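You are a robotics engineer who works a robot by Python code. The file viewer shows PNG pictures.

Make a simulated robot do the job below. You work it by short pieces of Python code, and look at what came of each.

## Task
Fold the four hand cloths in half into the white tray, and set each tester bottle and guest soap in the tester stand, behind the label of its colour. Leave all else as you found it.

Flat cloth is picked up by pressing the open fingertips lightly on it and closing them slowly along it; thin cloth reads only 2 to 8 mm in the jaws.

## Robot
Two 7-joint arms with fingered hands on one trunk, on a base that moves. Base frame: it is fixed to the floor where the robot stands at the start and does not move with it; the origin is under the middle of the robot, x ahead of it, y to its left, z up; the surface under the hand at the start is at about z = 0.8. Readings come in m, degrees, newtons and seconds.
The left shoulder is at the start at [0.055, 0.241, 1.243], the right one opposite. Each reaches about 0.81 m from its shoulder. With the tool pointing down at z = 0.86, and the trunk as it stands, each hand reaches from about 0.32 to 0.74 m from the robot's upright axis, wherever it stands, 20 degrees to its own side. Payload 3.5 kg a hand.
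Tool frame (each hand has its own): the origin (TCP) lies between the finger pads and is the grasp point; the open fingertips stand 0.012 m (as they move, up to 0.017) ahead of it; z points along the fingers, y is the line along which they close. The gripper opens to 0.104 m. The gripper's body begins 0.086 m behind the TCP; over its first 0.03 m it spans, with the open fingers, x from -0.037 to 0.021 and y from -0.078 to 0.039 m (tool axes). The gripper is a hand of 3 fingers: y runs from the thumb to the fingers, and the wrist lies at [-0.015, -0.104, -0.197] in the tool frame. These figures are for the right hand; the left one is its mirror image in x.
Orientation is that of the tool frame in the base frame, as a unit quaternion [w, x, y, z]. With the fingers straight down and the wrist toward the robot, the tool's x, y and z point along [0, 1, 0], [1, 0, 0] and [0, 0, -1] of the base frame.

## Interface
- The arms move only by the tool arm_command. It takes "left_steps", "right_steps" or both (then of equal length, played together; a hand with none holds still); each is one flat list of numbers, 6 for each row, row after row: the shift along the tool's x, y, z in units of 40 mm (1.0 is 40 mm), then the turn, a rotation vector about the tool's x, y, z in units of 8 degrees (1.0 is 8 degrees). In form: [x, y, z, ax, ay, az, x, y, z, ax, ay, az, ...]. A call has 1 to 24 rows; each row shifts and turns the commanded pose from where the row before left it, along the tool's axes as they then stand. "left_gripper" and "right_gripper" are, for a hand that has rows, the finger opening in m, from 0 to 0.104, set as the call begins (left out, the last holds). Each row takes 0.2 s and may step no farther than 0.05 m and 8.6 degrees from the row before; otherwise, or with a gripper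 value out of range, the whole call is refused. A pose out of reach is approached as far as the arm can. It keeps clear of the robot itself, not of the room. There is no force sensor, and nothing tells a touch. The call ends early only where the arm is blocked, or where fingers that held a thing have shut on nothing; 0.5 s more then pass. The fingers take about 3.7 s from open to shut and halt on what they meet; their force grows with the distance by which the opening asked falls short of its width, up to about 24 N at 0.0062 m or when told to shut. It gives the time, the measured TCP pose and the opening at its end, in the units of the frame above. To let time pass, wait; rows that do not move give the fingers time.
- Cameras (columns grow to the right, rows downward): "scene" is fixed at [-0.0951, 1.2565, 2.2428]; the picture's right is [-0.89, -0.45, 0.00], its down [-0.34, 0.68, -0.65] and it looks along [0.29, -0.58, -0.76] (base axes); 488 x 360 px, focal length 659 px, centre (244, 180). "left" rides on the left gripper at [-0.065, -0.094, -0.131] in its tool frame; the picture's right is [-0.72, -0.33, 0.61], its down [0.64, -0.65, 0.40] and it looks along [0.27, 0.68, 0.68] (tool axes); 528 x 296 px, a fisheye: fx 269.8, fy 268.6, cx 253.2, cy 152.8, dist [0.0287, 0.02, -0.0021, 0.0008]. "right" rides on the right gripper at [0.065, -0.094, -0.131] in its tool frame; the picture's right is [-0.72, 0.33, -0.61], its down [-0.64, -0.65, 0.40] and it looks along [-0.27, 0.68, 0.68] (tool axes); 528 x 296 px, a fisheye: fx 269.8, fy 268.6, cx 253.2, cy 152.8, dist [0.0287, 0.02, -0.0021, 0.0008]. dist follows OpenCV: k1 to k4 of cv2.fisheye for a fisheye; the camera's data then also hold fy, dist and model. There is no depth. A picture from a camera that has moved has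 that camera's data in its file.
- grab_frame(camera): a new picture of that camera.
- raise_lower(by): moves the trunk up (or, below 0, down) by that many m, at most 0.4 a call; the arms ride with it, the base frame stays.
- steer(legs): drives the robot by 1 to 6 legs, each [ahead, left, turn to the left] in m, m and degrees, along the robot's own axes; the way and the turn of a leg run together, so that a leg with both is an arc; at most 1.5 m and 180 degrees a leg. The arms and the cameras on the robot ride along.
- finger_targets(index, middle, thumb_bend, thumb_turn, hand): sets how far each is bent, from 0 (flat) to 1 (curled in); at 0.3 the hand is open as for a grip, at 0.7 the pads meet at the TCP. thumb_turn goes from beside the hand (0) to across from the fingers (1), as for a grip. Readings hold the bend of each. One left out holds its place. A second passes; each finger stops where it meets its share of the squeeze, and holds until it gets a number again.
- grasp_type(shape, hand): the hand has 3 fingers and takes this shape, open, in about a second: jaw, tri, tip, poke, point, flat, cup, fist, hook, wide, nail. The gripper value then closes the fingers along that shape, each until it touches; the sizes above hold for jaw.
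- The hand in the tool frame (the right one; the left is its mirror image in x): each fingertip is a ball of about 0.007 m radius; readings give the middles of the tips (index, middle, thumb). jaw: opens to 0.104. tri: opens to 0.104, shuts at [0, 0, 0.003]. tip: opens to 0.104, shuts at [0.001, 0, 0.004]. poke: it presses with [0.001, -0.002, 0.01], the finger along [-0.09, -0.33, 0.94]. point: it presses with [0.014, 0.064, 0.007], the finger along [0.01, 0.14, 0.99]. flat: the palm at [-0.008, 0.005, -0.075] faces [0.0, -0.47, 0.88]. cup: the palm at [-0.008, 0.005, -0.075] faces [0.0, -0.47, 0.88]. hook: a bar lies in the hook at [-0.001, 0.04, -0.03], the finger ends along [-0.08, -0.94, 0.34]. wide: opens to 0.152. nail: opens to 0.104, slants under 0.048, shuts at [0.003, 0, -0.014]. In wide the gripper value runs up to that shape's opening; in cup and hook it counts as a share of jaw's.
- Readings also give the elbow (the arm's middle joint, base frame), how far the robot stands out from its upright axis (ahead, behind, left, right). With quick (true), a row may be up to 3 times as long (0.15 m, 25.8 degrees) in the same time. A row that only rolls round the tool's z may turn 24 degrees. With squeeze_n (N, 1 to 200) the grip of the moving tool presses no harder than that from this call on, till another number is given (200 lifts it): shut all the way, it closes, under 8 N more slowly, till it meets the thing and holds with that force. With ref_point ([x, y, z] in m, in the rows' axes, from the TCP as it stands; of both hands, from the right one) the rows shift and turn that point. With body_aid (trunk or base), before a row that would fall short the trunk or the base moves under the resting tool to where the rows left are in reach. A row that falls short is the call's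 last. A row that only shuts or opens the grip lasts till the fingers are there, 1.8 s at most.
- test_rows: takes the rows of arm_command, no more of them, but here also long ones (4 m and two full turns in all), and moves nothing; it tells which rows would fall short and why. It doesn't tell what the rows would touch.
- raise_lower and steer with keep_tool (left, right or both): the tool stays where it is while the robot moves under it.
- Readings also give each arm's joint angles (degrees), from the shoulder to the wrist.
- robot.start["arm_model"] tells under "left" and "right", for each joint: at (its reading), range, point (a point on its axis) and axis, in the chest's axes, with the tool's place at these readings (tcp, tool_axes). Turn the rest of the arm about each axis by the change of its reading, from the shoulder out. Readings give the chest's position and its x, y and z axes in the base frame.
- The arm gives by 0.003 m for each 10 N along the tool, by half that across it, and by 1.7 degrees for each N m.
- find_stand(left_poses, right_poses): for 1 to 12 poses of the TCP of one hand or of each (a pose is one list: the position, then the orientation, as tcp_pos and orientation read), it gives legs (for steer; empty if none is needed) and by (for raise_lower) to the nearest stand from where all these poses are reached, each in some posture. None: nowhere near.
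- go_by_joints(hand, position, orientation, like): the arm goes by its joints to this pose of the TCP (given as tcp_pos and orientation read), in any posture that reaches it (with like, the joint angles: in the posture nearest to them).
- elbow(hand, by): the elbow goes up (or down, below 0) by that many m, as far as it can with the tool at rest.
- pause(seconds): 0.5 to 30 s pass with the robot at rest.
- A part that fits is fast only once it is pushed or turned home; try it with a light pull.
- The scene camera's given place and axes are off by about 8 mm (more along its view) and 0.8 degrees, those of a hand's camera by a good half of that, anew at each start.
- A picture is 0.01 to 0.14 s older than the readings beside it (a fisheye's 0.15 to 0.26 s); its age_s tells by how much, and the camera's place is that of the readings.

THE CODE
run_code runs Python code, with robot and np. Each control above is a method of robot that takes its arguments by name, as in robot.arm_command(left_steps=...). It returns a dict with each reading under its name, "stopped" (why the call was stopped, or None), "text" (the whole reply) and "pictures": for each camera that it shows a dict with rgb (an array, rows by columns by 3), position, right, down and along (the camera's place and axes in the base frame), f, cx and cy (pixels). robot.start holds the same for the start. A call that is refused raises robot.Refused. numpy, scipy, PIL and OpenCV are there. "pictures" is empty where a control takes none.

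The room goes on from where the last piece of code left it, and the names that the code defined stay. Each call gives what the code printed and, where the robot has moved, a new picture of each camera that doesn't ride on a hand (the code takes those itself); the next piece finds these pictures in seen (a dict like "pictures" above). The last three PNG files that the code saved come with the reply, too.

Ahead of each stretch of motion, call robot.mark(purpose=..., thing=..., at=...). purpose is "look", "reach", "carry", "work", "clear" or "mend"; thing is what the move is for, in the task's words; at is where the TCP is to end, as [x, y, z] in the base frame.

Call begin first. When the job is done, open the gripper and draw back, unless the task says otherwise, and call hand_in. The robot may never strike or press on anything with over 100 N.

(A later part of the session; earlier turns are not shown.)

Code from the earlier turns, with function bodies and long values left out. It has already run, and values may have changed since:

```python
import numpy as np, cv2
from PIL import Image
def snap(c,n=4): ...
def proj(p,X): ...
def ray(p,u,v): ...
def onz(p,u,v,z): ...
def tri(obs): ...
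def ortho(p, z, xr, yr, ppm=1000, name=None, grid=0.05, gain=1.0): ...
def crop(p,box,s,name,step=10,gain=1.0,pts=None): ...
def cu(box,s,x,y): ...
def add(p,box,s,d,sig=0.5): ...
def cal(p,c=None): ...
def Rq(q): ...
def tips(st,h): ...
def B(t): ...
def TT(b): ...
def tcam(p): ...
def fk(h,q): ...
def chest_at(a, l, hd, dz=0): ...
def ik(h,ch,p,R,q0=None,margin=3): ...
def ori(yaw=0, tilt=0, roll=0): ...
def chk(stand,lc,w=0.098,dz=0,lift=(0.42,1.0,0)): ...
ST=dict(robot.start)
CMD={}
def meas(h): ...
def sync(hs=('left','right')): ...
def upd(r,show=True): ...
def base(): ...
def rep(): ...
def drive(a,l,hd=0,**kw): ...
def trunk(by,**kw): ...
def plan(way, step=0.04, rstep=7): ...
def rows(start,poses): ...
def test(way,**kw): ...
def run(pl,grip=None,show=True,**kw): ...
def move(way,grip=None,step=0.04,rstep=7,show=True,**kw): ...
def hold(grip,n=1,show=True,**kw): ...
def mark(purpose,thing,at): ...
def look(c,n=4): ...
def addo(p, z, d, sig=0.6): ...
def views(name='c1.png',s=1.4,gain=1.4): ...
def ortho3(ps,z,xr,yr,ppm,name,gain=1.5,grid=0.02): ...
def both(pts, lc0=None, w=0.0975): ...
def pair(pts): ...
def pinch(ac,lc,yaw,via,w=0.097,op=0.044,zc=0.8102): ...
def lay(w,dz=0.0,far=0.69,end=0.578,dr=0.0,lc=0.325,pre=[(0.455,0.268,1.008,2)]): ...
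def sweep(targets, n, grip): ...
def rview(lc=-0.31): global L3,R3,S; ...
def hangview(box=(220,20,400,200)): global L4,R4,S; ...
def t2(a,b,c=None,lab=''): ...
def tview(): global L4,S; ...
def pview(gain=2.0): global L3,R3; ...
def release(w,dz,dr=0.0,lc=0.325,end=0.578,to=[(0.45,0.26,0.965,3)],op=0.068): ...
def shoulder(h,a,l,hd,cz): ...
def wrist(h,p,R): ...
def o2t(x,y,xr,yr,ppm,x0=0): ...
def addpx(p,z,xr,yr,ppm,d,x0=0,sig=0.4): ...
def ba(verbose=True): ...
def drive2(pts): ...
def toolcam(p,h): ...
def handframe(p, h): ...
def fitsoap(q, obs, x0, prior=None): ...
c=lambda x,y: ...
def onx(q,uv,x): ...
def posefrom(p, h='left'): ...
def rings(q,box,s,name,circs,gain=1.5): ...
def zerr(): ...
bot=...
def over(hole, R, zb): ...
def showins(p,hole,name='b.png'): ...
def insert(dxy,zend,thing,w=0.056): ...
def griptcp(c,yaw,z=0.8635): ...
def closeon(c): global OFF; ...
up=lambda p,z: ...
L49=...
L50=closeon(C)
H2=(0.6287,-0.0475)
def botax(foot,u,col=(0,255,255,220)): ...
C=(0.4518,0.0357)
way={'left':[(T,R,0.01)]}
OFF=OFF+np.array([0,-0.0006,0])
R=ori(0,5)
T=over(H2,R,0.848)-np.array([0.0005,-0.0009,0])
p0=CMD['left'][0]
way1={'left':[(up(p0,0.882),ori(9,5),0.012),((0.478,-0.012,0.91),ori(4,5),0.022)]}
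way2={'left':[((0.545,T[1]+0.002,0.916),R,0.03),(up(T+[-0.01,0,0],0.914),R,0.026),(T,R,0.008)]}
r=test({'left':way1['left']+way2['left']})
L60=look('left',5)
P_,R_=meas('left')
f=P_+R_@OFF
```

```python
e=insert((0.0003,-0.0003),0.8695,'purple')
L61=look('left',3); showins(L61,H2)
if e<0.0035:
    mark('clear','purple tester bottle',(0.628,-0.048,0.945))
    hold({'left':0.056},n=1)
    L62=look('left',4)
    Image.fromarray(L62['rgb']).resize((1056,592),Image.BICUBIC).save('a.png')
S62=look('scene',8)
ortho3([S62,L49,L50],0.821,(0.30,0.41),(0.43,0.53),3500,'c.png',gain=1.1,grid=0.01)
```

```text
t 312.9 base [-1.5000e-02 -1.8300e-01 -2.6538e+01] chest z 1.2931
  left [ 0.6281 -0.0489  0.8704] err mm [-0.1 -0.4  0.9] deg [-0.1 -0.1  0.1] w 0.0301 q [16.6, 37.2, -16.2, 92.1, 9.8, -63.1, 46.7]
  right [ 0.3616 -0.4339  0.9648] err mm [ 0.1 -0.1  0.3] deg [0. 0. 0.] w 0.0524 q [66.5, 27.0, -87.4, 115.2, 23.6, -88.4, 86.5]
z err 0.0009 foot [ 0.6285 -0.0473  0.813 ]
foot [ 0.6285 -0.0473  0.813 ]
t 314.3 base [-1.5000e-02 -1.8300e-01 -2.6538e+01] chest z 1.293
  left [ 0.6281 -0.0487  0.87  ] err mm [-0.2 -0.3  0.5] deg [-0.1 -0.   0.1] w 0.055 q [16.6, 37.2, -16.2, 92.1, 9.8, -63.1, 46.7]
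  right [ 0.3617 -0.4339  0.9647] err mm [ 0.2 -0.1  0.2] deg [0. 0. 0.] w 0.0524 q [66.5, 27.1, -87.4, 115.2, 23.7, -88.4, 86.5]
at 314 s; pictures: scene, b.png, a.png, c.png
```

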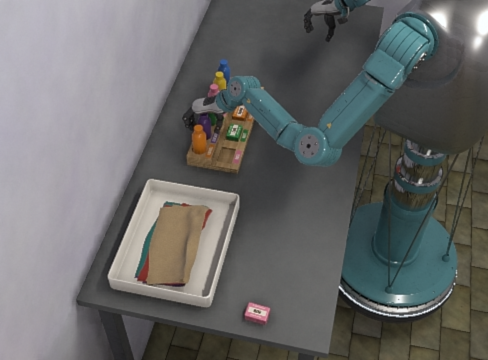

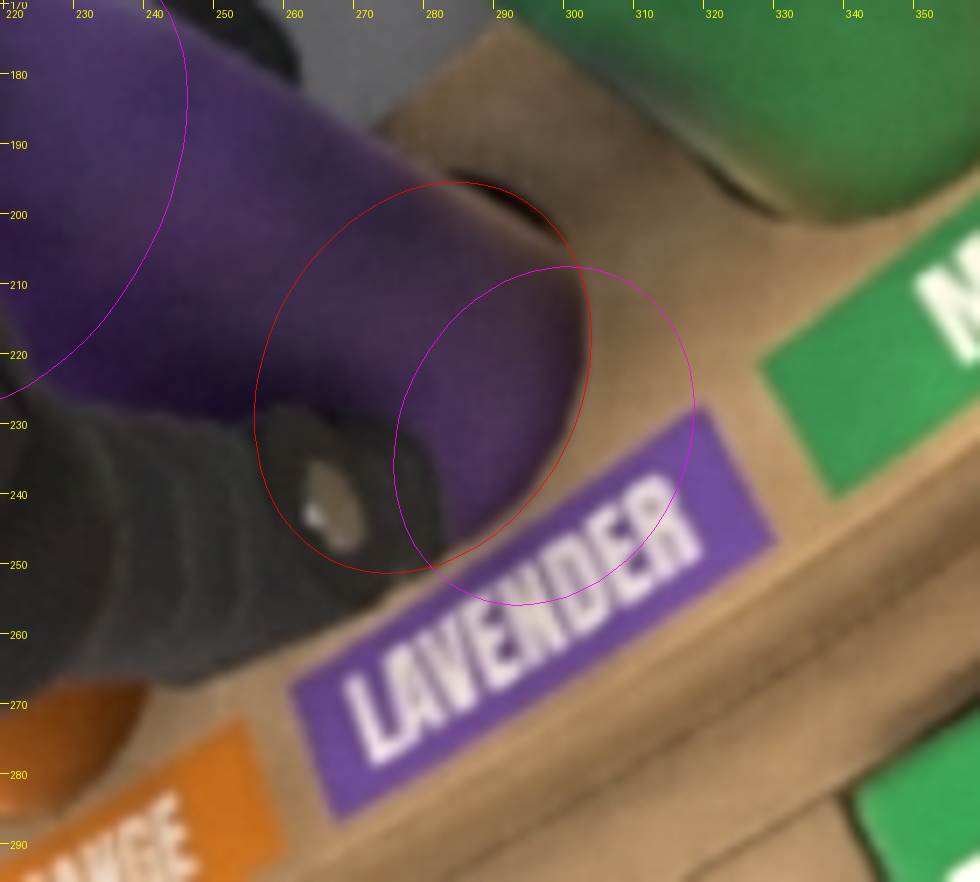

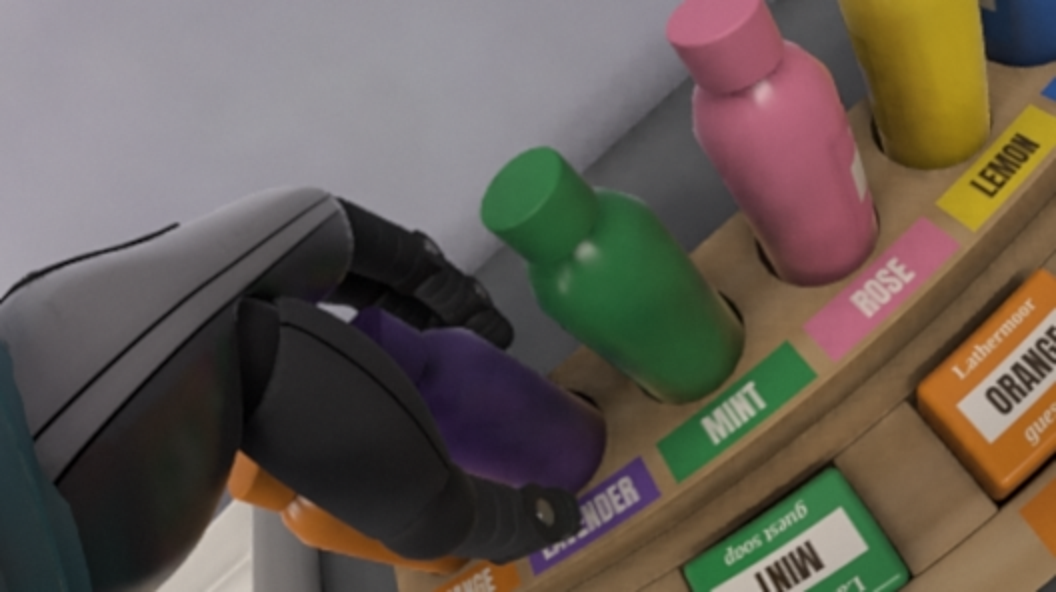

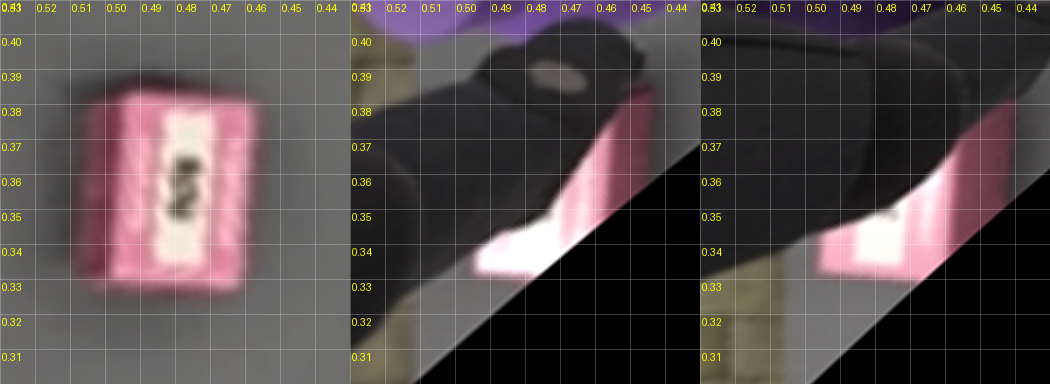

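```python
R=ori(85.7,4); T=np.array([0.3560,0.4778,0.8142]); p0=CMD['left'][0]
way={'left':[(up(p0,0.912),ori(0,5),0.022),(up(p0+[-0.004,0.006,0],0.948),ori(2,5),0.02),((0.525,0.19,0.955),ori(38,4),0.045),((0.385,0.435,0.915),ori(78,4),0.045),(up(T,0.874),R,0.022),(up(T,0.862),R,0.012)]}
r=test({'left':way['left']+[(T,R,0.018)]})
if 'short' not in r['text']:
    mark('reach','rose guest soap',T)
    move(way,{'left':0.056})
    L63=look('left',4)
    Image.fromarray(L63['rgb']).resize((1056,592),Image.BICUBIC).save('a.png')
    ortho(tcam(L63),0.821,(0.30,0.41),(0.42,0.54),6000,'c.png',grid=0.01,gain=1.1)
```

```text
25 rows: every row is in reach
left fingertips at the last pose, as now bent (base frame): [[0.232, 0.584, 0.811], [0.215, 0.582, 0.811], [0.237, 0.514, 0.807]]
t 319.1 base [-1.5000e-02 -1.8300e-01 -2.6538e+01] chest z 1.2924
  left [0.3556 0.4774 0.8604] err mm [-0.4 -0.4 -1.6] deg [-0.3  0.1 -0. ] w 0.0554 q [-33.1, 30.7, 57.3, 84.2, 9.0, -69.4, 69.5]
  right [ 0.3617 -0.4339  0.9648] err mm [ 0.2 -0.1  0.3] deg [0. 0. 0.] w 0.0524 q [66.5, 27.1, -87.4, 115.3, 23.7, -88.5, 86.5]
at 319 s; pictures: scene, a.png, c.png
```

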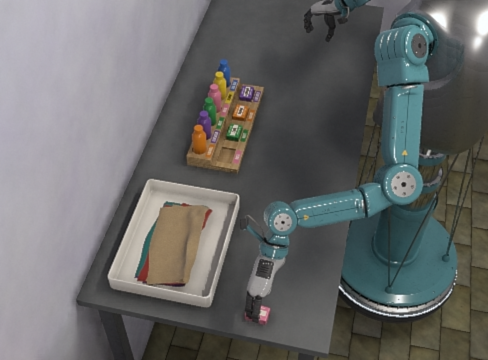

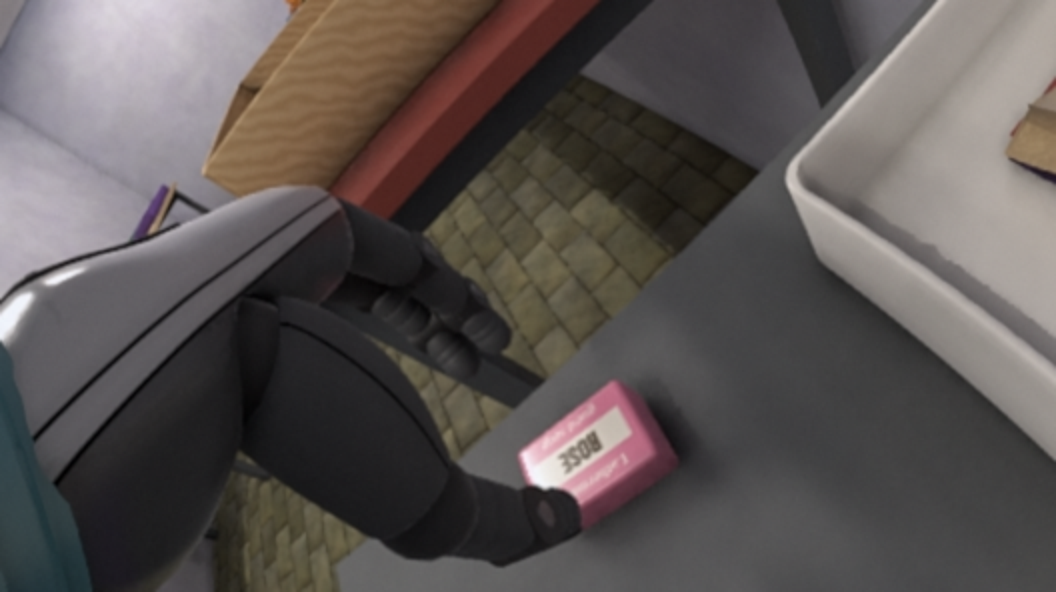

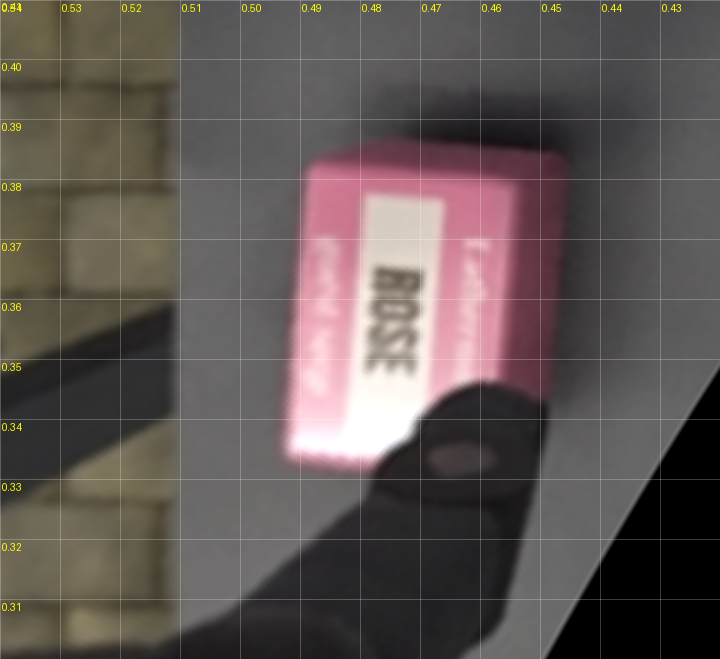

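```python
T=np.array([0.3577,0.4760,0.8155])
move({'left':[(up(T,0.832),R,0.016),(T,R,0.009)]})
hold({'left':0.0},n=1,squeeze_n=10)
print(ST['left_fingertips'])
L64=look('left',3)
Image.fromarray(L64['rgb']).resize((1056,592),Image.BICUBIC).save('a.png')
ortho(handframe(L64,'left'),0.006,(-0.05,0.05),(-0.06,0.06),6000,'b.png',grid=0.01,gain=1.1)
```

```text
t 320.8 base [-1.5000e-02 -1.8300e-01 -2.6538e+01] chest z 1.2924
  left [0.3578 0.4758 0.8143] err mm [ 0.1 -0.2 -1.2] deg [-0.4 -0.  -0.1] w 0.0556 q [-28.3, 30.2, 53.0, 75.3, 5.1, -62.2, 71.2]
  right [ 0.3615 -0.4342  0.9647] err mm [ 0.  -0.4  0.2] deg [0. 0. 0.] w 0.0524 q [66.5, 27.1, -87.4, 115.3, 23.7, -88.5, 86.5]
t 322.6 base [-1.5000e-02 -1.8300e-01 -2.6538e+01] chest z 1.2924
  left [0.3577 0.4758 0.8139] err mm [-0.  -0.2 -1.6] deg [-0.4 -0.  -0. ] w 0.0324 q [-28.3, 30.2, 53.0, 75.3, 5.2, -62.3, 71.2]
  right [ 0.3616 -0.4341  0.9647] err mm [ 0.  -0.3  0.2] deg [0. 0. 0.] w 0.0524 q [66.5, 27.1, -87.4, 115.3, 23.7, -88.5, 86.5]
[[-0.006, 0.0186, 0.0043], [0.0112, 0.019, 0.0036], [-0.0005, -0.0284, 0.0037]]
at 323 s; pictures: scene, a.png, b.png
```

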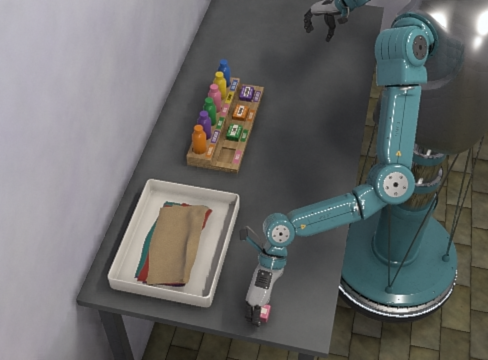

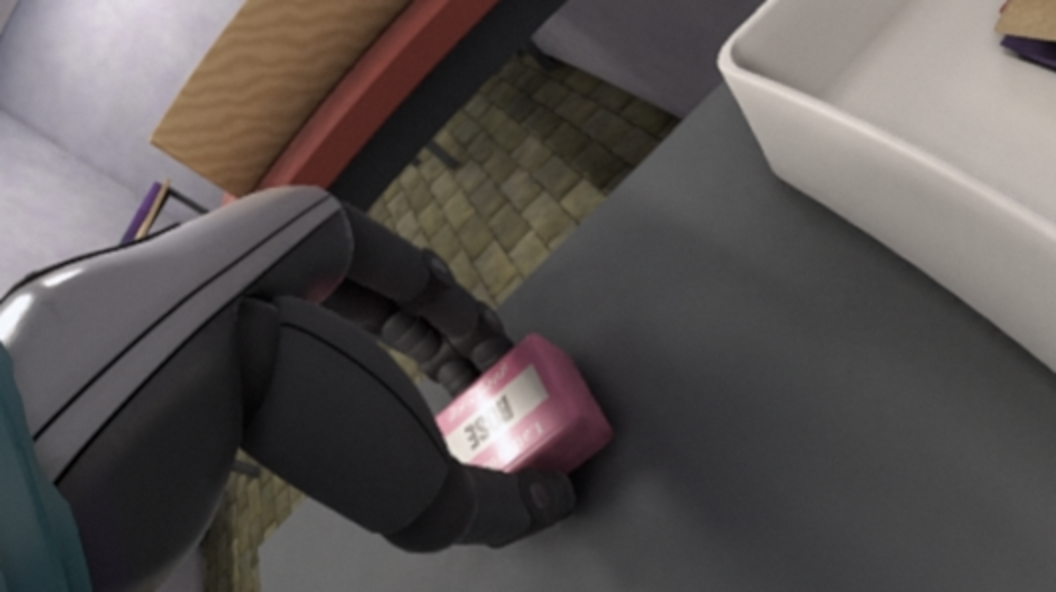

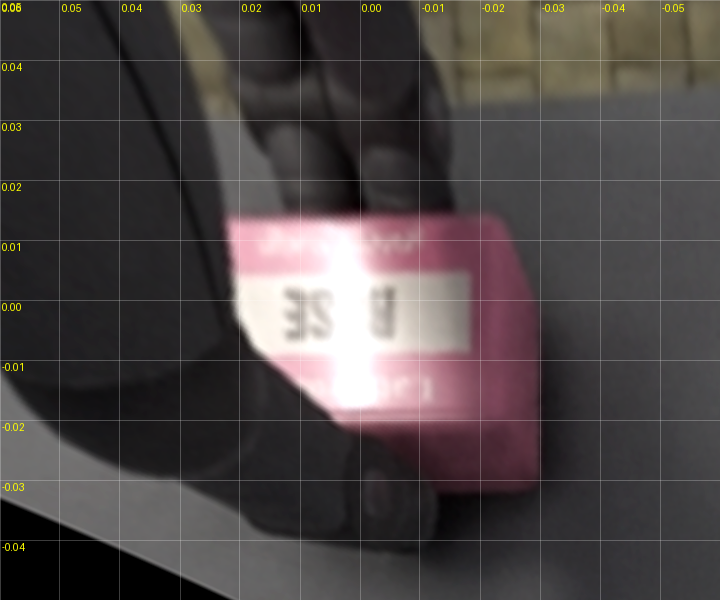

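```python
mark('carry','rose guest soap',(0.553,-0.005,0.839))
p0=CMD['left'][0]
way={'left':[(up(p0,0.829),ori(85.7,4),0.008),((0.364,0.42,0.834),ori(77,4),0.03),((0.386,0.24,0.835),ori(48,4),0.045),((0.415,0.10,0.838),ori(24,4),0.042),((0.468,0.018,0.848),ori(7,5),0.032)]}
r=test(way)
if 'short' not in r['text']:
    move(way); print(ST['left_fingertips'])
    L65=look('left',3)
    Image.fromarray(L65['rgb']).resize((1056,592),Image.BICUBIC).save('a.png')
    ortho(handframe(L65,'left'),0.006,(-0.05,0.05),(-0.06,0.06),6000,'b.png',grid=0.01,gain=1.1)
```

```text
17 rows: every row is in reach
left fingertips at the last pose, as now bent (base frame): [[0.47, 0.13, 0.845], [0.464, 0.146, 0.845], [0.423, 0.119, 0.842]]
t 326.5 base [-1.4000e-02 -1.8300e-01 -2.6538e+01] chest z 1.2937
  left [0.4677 0.0174 0.8476] err mm [-0.3 -0.6 -0.4] deg [-0.1  0.1 -0. ] w 0.0324 q [-21.1, 25.3, 5.2, 121.4, -4.4, -65.1, 47.4]
  right [ 0.3617 -0.4338  0.9648] err mm [ 0.2 -0.   0.3] deg [0. 0. 0.] w 0.0524 q [66.4, 27.0, -87.5, 115.1, 23.6, -88.3, 86.5]
[[-0.006, 0.0186, 0.0043], [0.0112, 0.019, 0.0036], [-0.0005, -0.0284, 0.0037]]
at 326 s; pictures: scene, a.png, b.png
```

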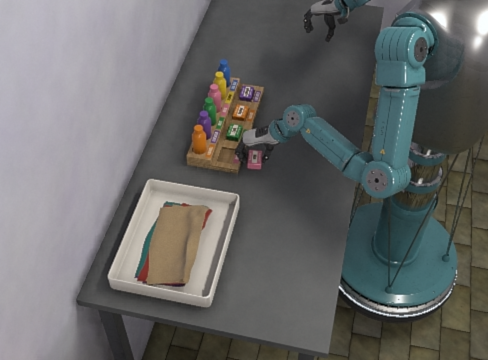

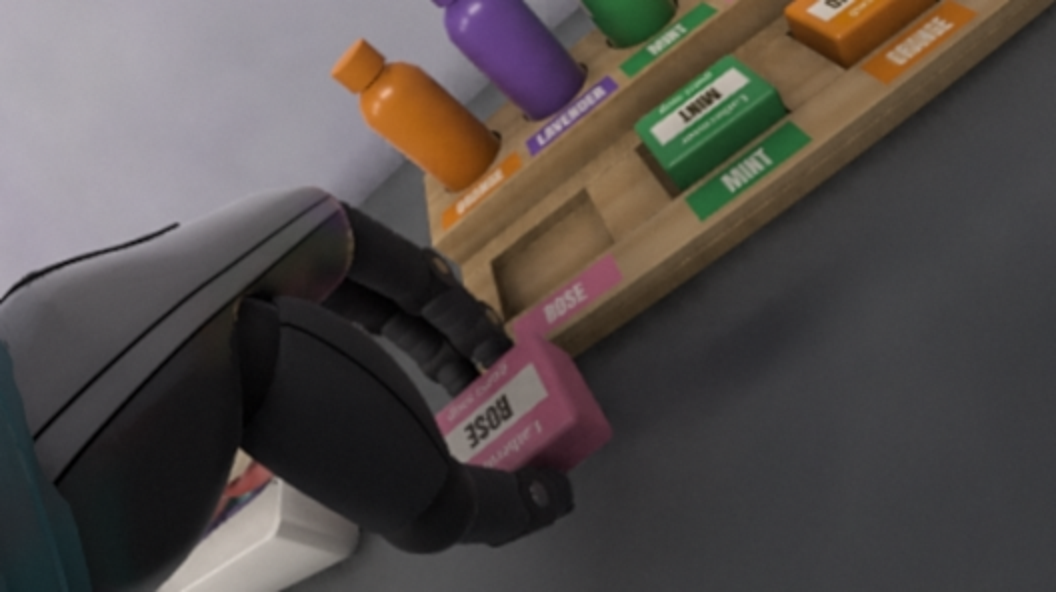

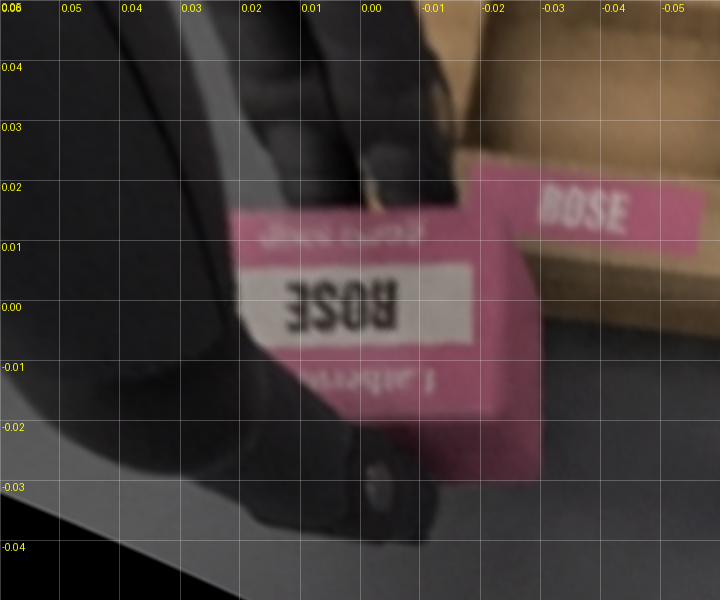

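```python
print(ST['left_bend'])
way={'left':[((0.515,-0.001,0.855),ori(1,9),0.026),((0.548,-0.004,0.852),ori(0,12),0.017),((0.551,-0.004,0.8435),ori(0,12),0.005)]}
r=test(way)
if 'short' not in r['text']:
    move(way,show=False); upd(robot.pause(seconds=0.5))
    L66=look('left',4); S66=look('scene',6)
    Image.fromarray(L66['rgb']).resize((1056,592),Image.BICUBIC).save('a.png')
    ortho(tcam(L66),0.820,(0.49,0.62),(-0.08,0.06),5000,'c.png',grid=0.01,gain=1.3)
    crop(S66,(185,110,265,180),10,'b.png',gain=1.5)
```

```text
[0.61, 0.61, 0.55, 1.0]
6 rows: every row is in reach
left fingertips at the last pose, as now bent (base frame): [[0.556, 0.126, 0.843], [0.552, 0.143, 0.843], [0.509, 0.121, 0.834]]
t 328.5 base [-1.5000e-02 -1.8300e-01 -2.6538e+01] chest z 1.293
  left [ 0.5507 -0.0044  0.8431] err mm [-0.3 -0.4 -0.4] deg [-0.1 -0.  -0.1] w 0.0319 q [-9.0, 28.8, 0.6, 107.2, -3.4, -53.2, 44.0]
  right [ 0.3617 -0.4339  0.9647] err mm [ 0.2 -0.1  0.2] deg [0. 0. 0.] w 0.0524 q [66.5, 27.1, -87.4, 115.2, 23.7, -88.4, 86.5]
at 329 s; pictures: scene, a.png, c.png, b.png
```

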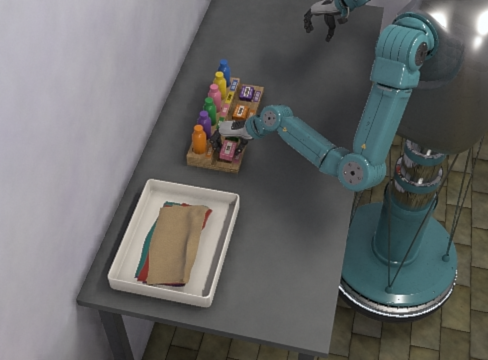

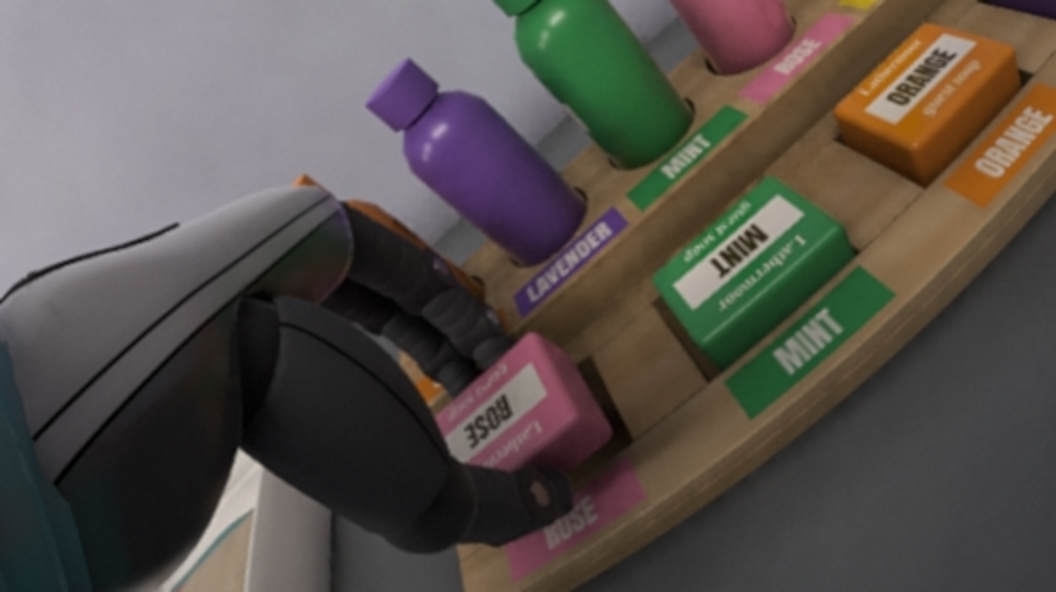

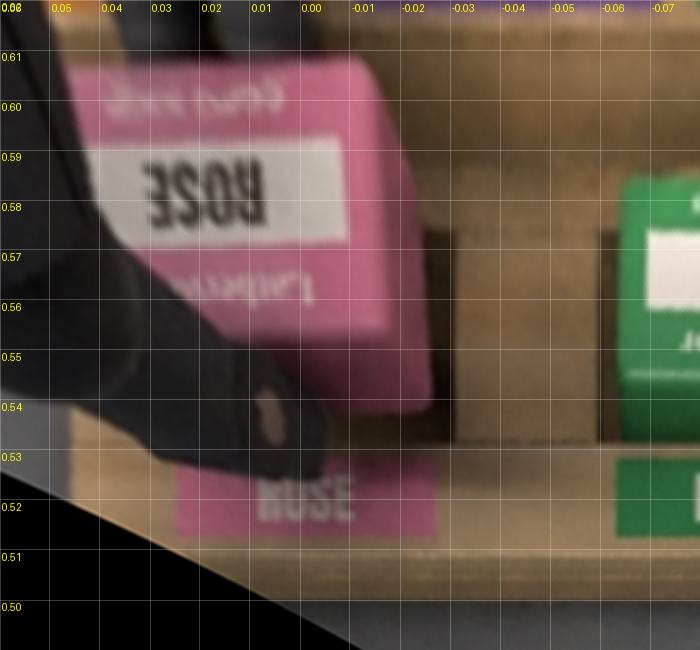

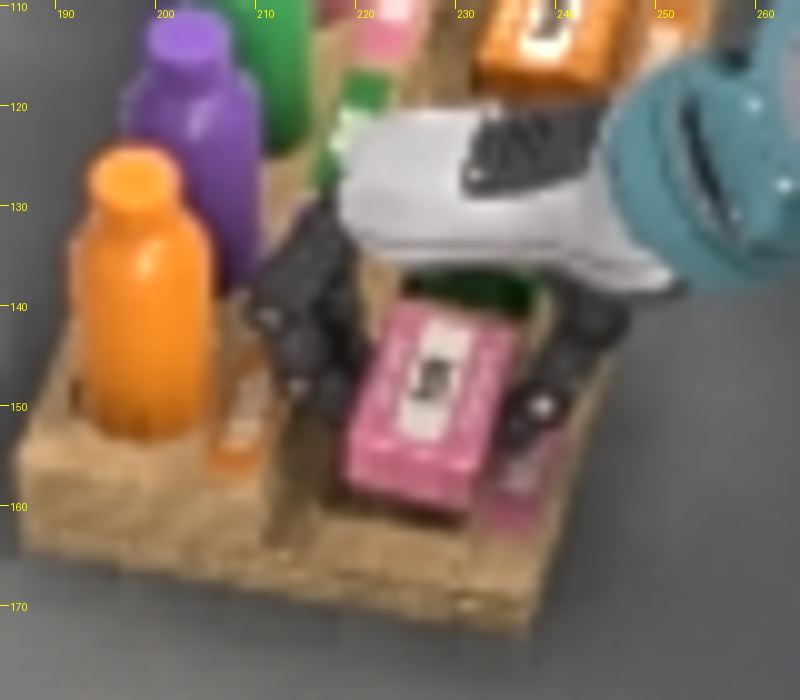

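```python
move({'left':[((0.5528,-0.003,0.8393),ori(0,12),0.003)]})
mark('clear','rose guest soap',(0.50,0.02,0.93))
upd(robot.finger_targets(index=0.57,middle=0.57,thumb_bend=0.49,hand='left')); print(ST['left_fingertips'])
L67=look('left',4); S67=look('scene',6)
Image.fromarray(L67['rgb']).resize((1056,592),Image.BICUBIC).save('a.png')
ortho(tcam(L67),0.820,(0.49,0.62),(-0.08,0.06),5000,'c.png',grid=0.01,gain=1.3)
crop(S67,(185,110,265,180),10,'b.png',gain=1.5)
```

```text
t 329.2 base [-1.5000e-02 -1.8300e-01 -2.6538e+01] chest z 1.293
  left [ 0.5522 -0.0037  0.839 ] err mm [-0.6 -0.7 -0.3] deg [-0.1 -0.  -0.1] w 0.0319 q [-8.8, 28.6, 0.5, 106.1, -3.6, -52.4, 44.0]
  right [ 0.3617 -0.4339  0.9647] err mm [ 0.2 -0.1  0.2] deg [0. 0. 0.] w 0.0524 q [66.5, 27.1, -87.4, 115.2, 23.7, -88.4, 86.5]
t 330.5 base [-1.5000e-02 -1.8300e-01 -2.6538e+01] chest z 1.293
  left [ 0.5519 -0.003   0.8397] err mm [-0.9  0.   0.4] deg [-0.1 -0.  -0.1] w 0.0462 q [-8.9, 28.7, 0.6, 106.2, -3.4, -52.4, 44.0]
  right [ 0.3614 -0.4338  0.9647] err mm [-0.1 -0.1  0.2] deg [0. 0. 0.] w 0.0524 q [66.4, 27.0, -87.4, 115.2, 23.6, -88.4, 86.5]
[[-0.0064, 0.0251, 0.0045], [0.0112, 0.0251, 0.0047], [0.0015, -0.0358, 0.0017]]
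at 331 s; pictures: scene, a.png, c.png, b.png
```

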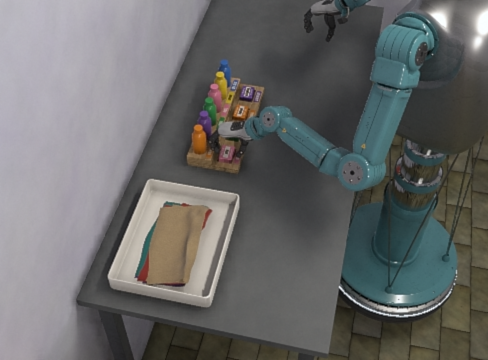

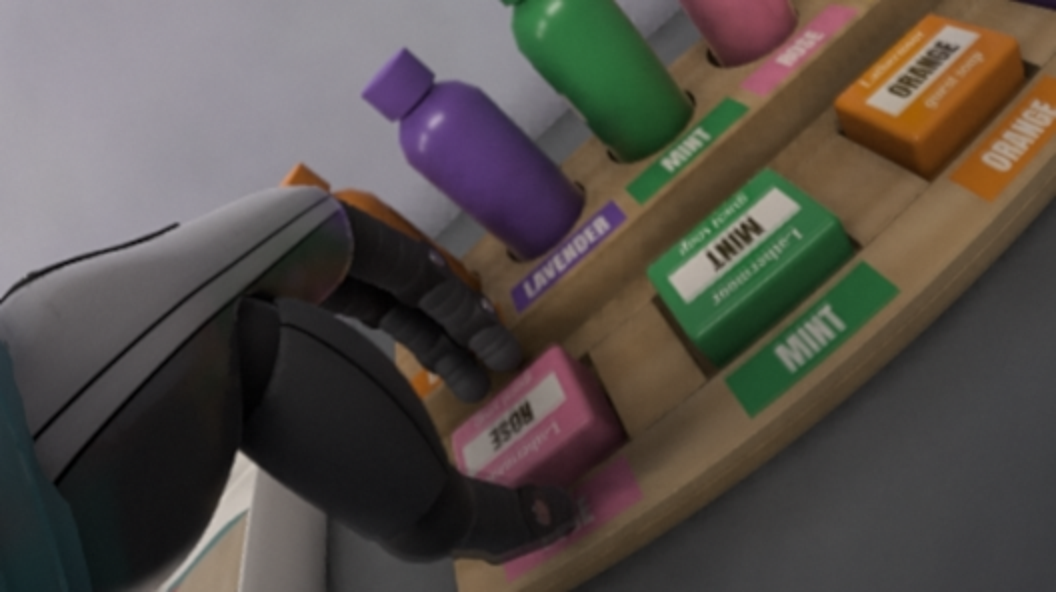

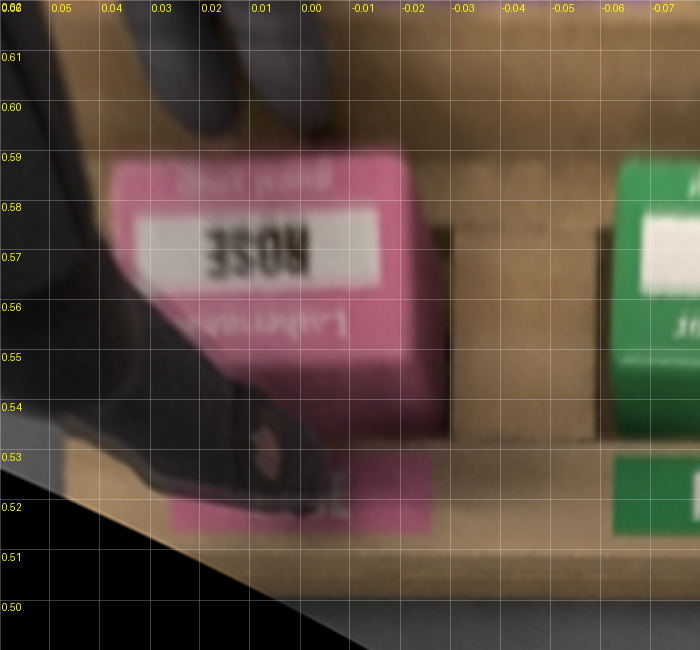

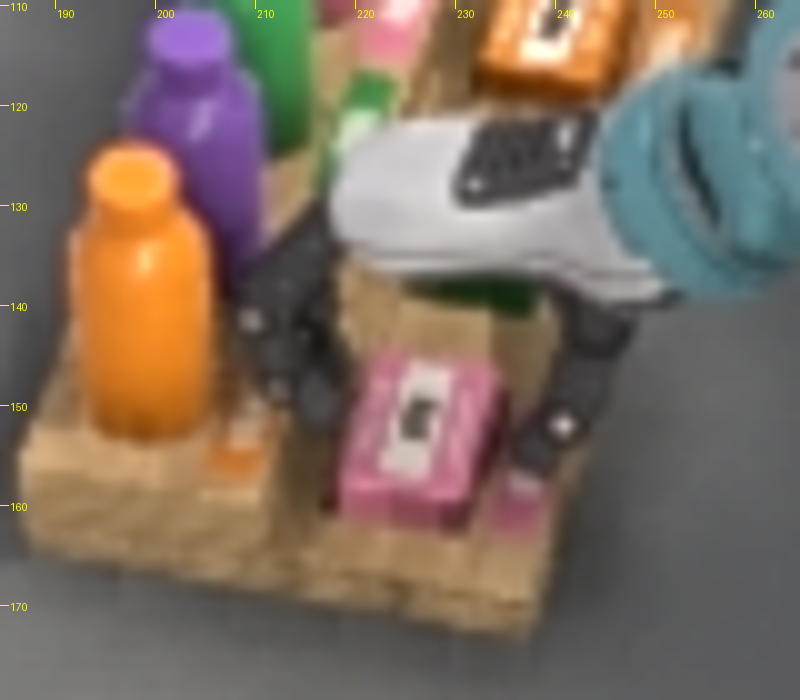

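```python
mark('clear','rose guest soap',(0.41,0.08,0.97))
way1={'left':[((0.551,-0.003,0.858),ori(0,12),0.012),((0.515,0.008,0.895),ori(3,11),0.028)]}
way2={'left':[((0.41,0.08,0.97),ori(15,12),0.035)]}
r=test({'left':way1['left']+way2['left']})
if 'short' not in r['text']:
    move(way1,show=False); move(way2,{'left':0.085})
    upd(robot.pause(seconds=0.5),False)
    L68=look('left',5); S68=look('scene',10); R68=look('right',4)
    Image.fromarray(np.vstack([L68['rgb'],R68['rgb']])).resize((1056,1184),Image.BICUBIC).save('a.png')
    crop(S68,(100,50,290,320),4,'b.png',gain=1.2)
    ortho(tcam(S68),0.815,(0.45,0.76),(0.13,0.51),2500,'c.png',grid=0.05,gain=1.1)
```

```text
9 rows: left hand would fall short: row 8, 9 (row 8: joint 4 at its end (1 is at the shoulder); short by 0.008 m and 1.0 degrees; the last pose is in reach with the trunk moved by 0.05 m; with body_aid the robot looks for a place from which the rows are in reach)
left fingertips at the last pose, as now bent (base frame): [[0.404, 0.183, 0.971], [0.395, 0.197, 0.971], [0.345, 0.159, 0.958]]
at 331 s; pictures: scene
```

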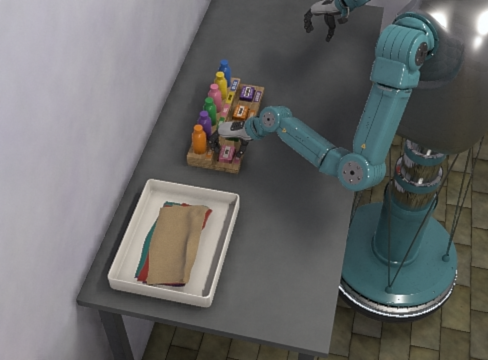

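```python
way2={'left':[((0.44,0.075,0.95),ori(14,12),0.035)]}
mark('clear','rose guest soap',(0.44,0.075,0.95))
r=test({'left':way1['left']+way2['left']})
if 'short' not in r['text']:
    move(way1,show=False); move(way2,{'left':0.085})
    upd(robot.pause(seconds=0.5),False)
    L68=look('left',5); S68=look('scene',10); R68=look('right',4)
    Image.fromarray(np.vstack([L68['rgb'],R68['rgb']])).resize((1056,1184),Image.BICUBIC).save('a.png')
    crop(S68,(70,50,290,320),4,'b.png',gain=1.2)
    ortho(tcam(S68),0.815,(0.45,0.76),(0.13,0.51),2500,'c.png',grid=0.05,gain=1.1)
```

```text
8 rows: every row is in reach
left fingertips at the last pose, as now bent (base frame): [[0.434, 0.184, 0.951], [0.425, 0.199, 0.95], [0.375, 0.162, 0.938]]
t 334.0 base [-1.5000e-02 -1.8300e-01 -2.6538e+01] chest z 1.2927
  left [0.4394 0.0753 0.9491] err mm [-0.6  0.3 -0.9] deg [-0.1 -0.   0. ] w 0.0837 q [-34.8, 26.3, 20.4, 142.6, -2.8, -73.2, 50.5]
  right [ 0.3618 -0.434   0.9647] err mm [ 0.2 -0.3  0.2] deg [0. 0. 0.] w 0.0524 q [66.5, 27.1, -87.4, 115.2, 23.7, -88.4, 86.5]
at 334 s; pictures: scene, a.png, b.png, c.png
```

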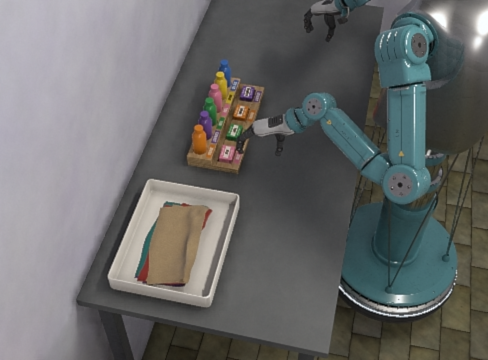

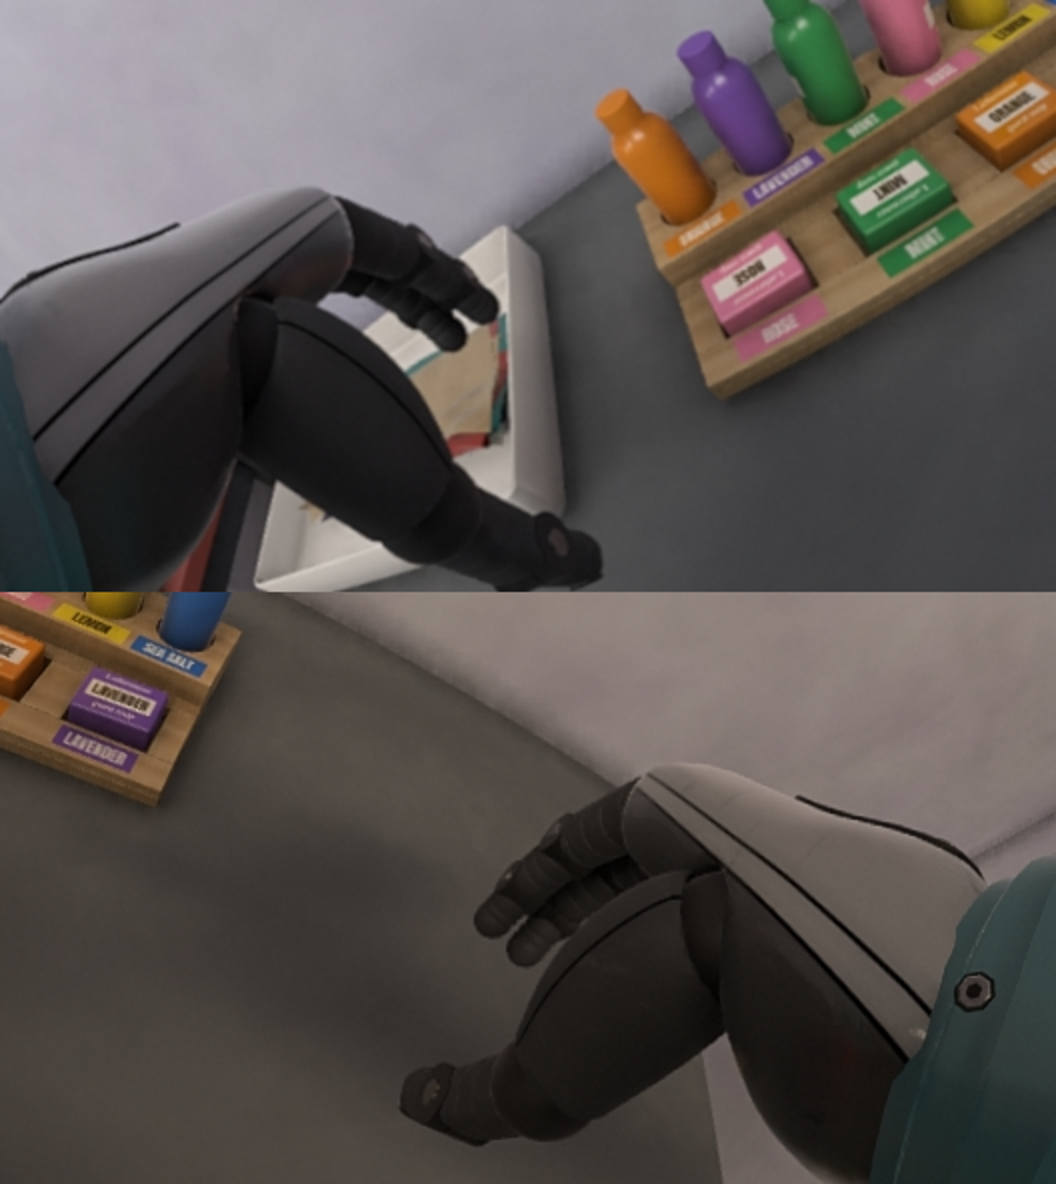

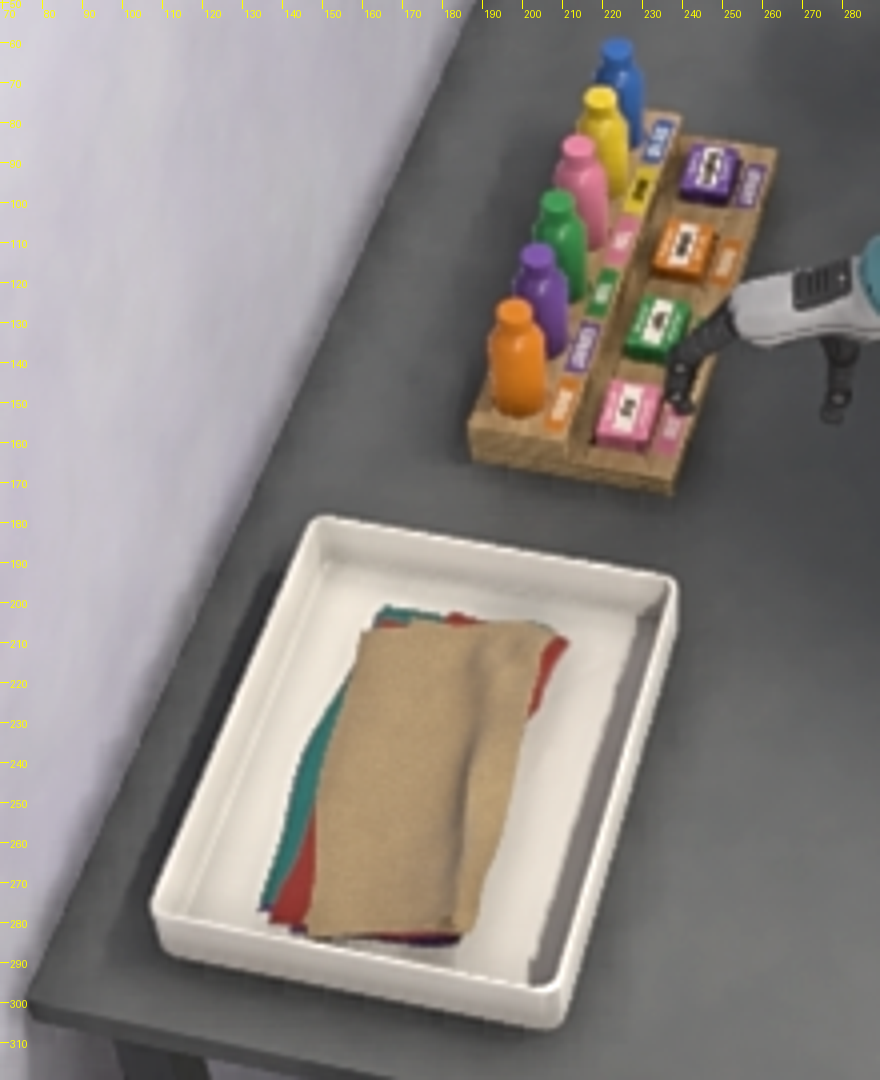

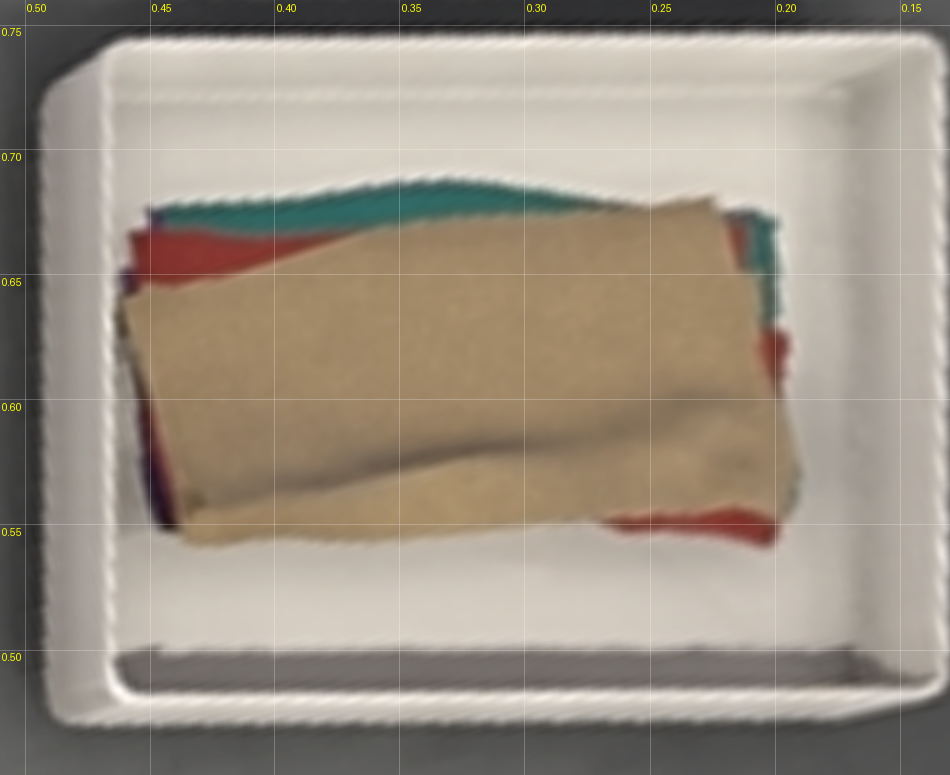

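Request:
hand_in()

```text
Handed in.
```

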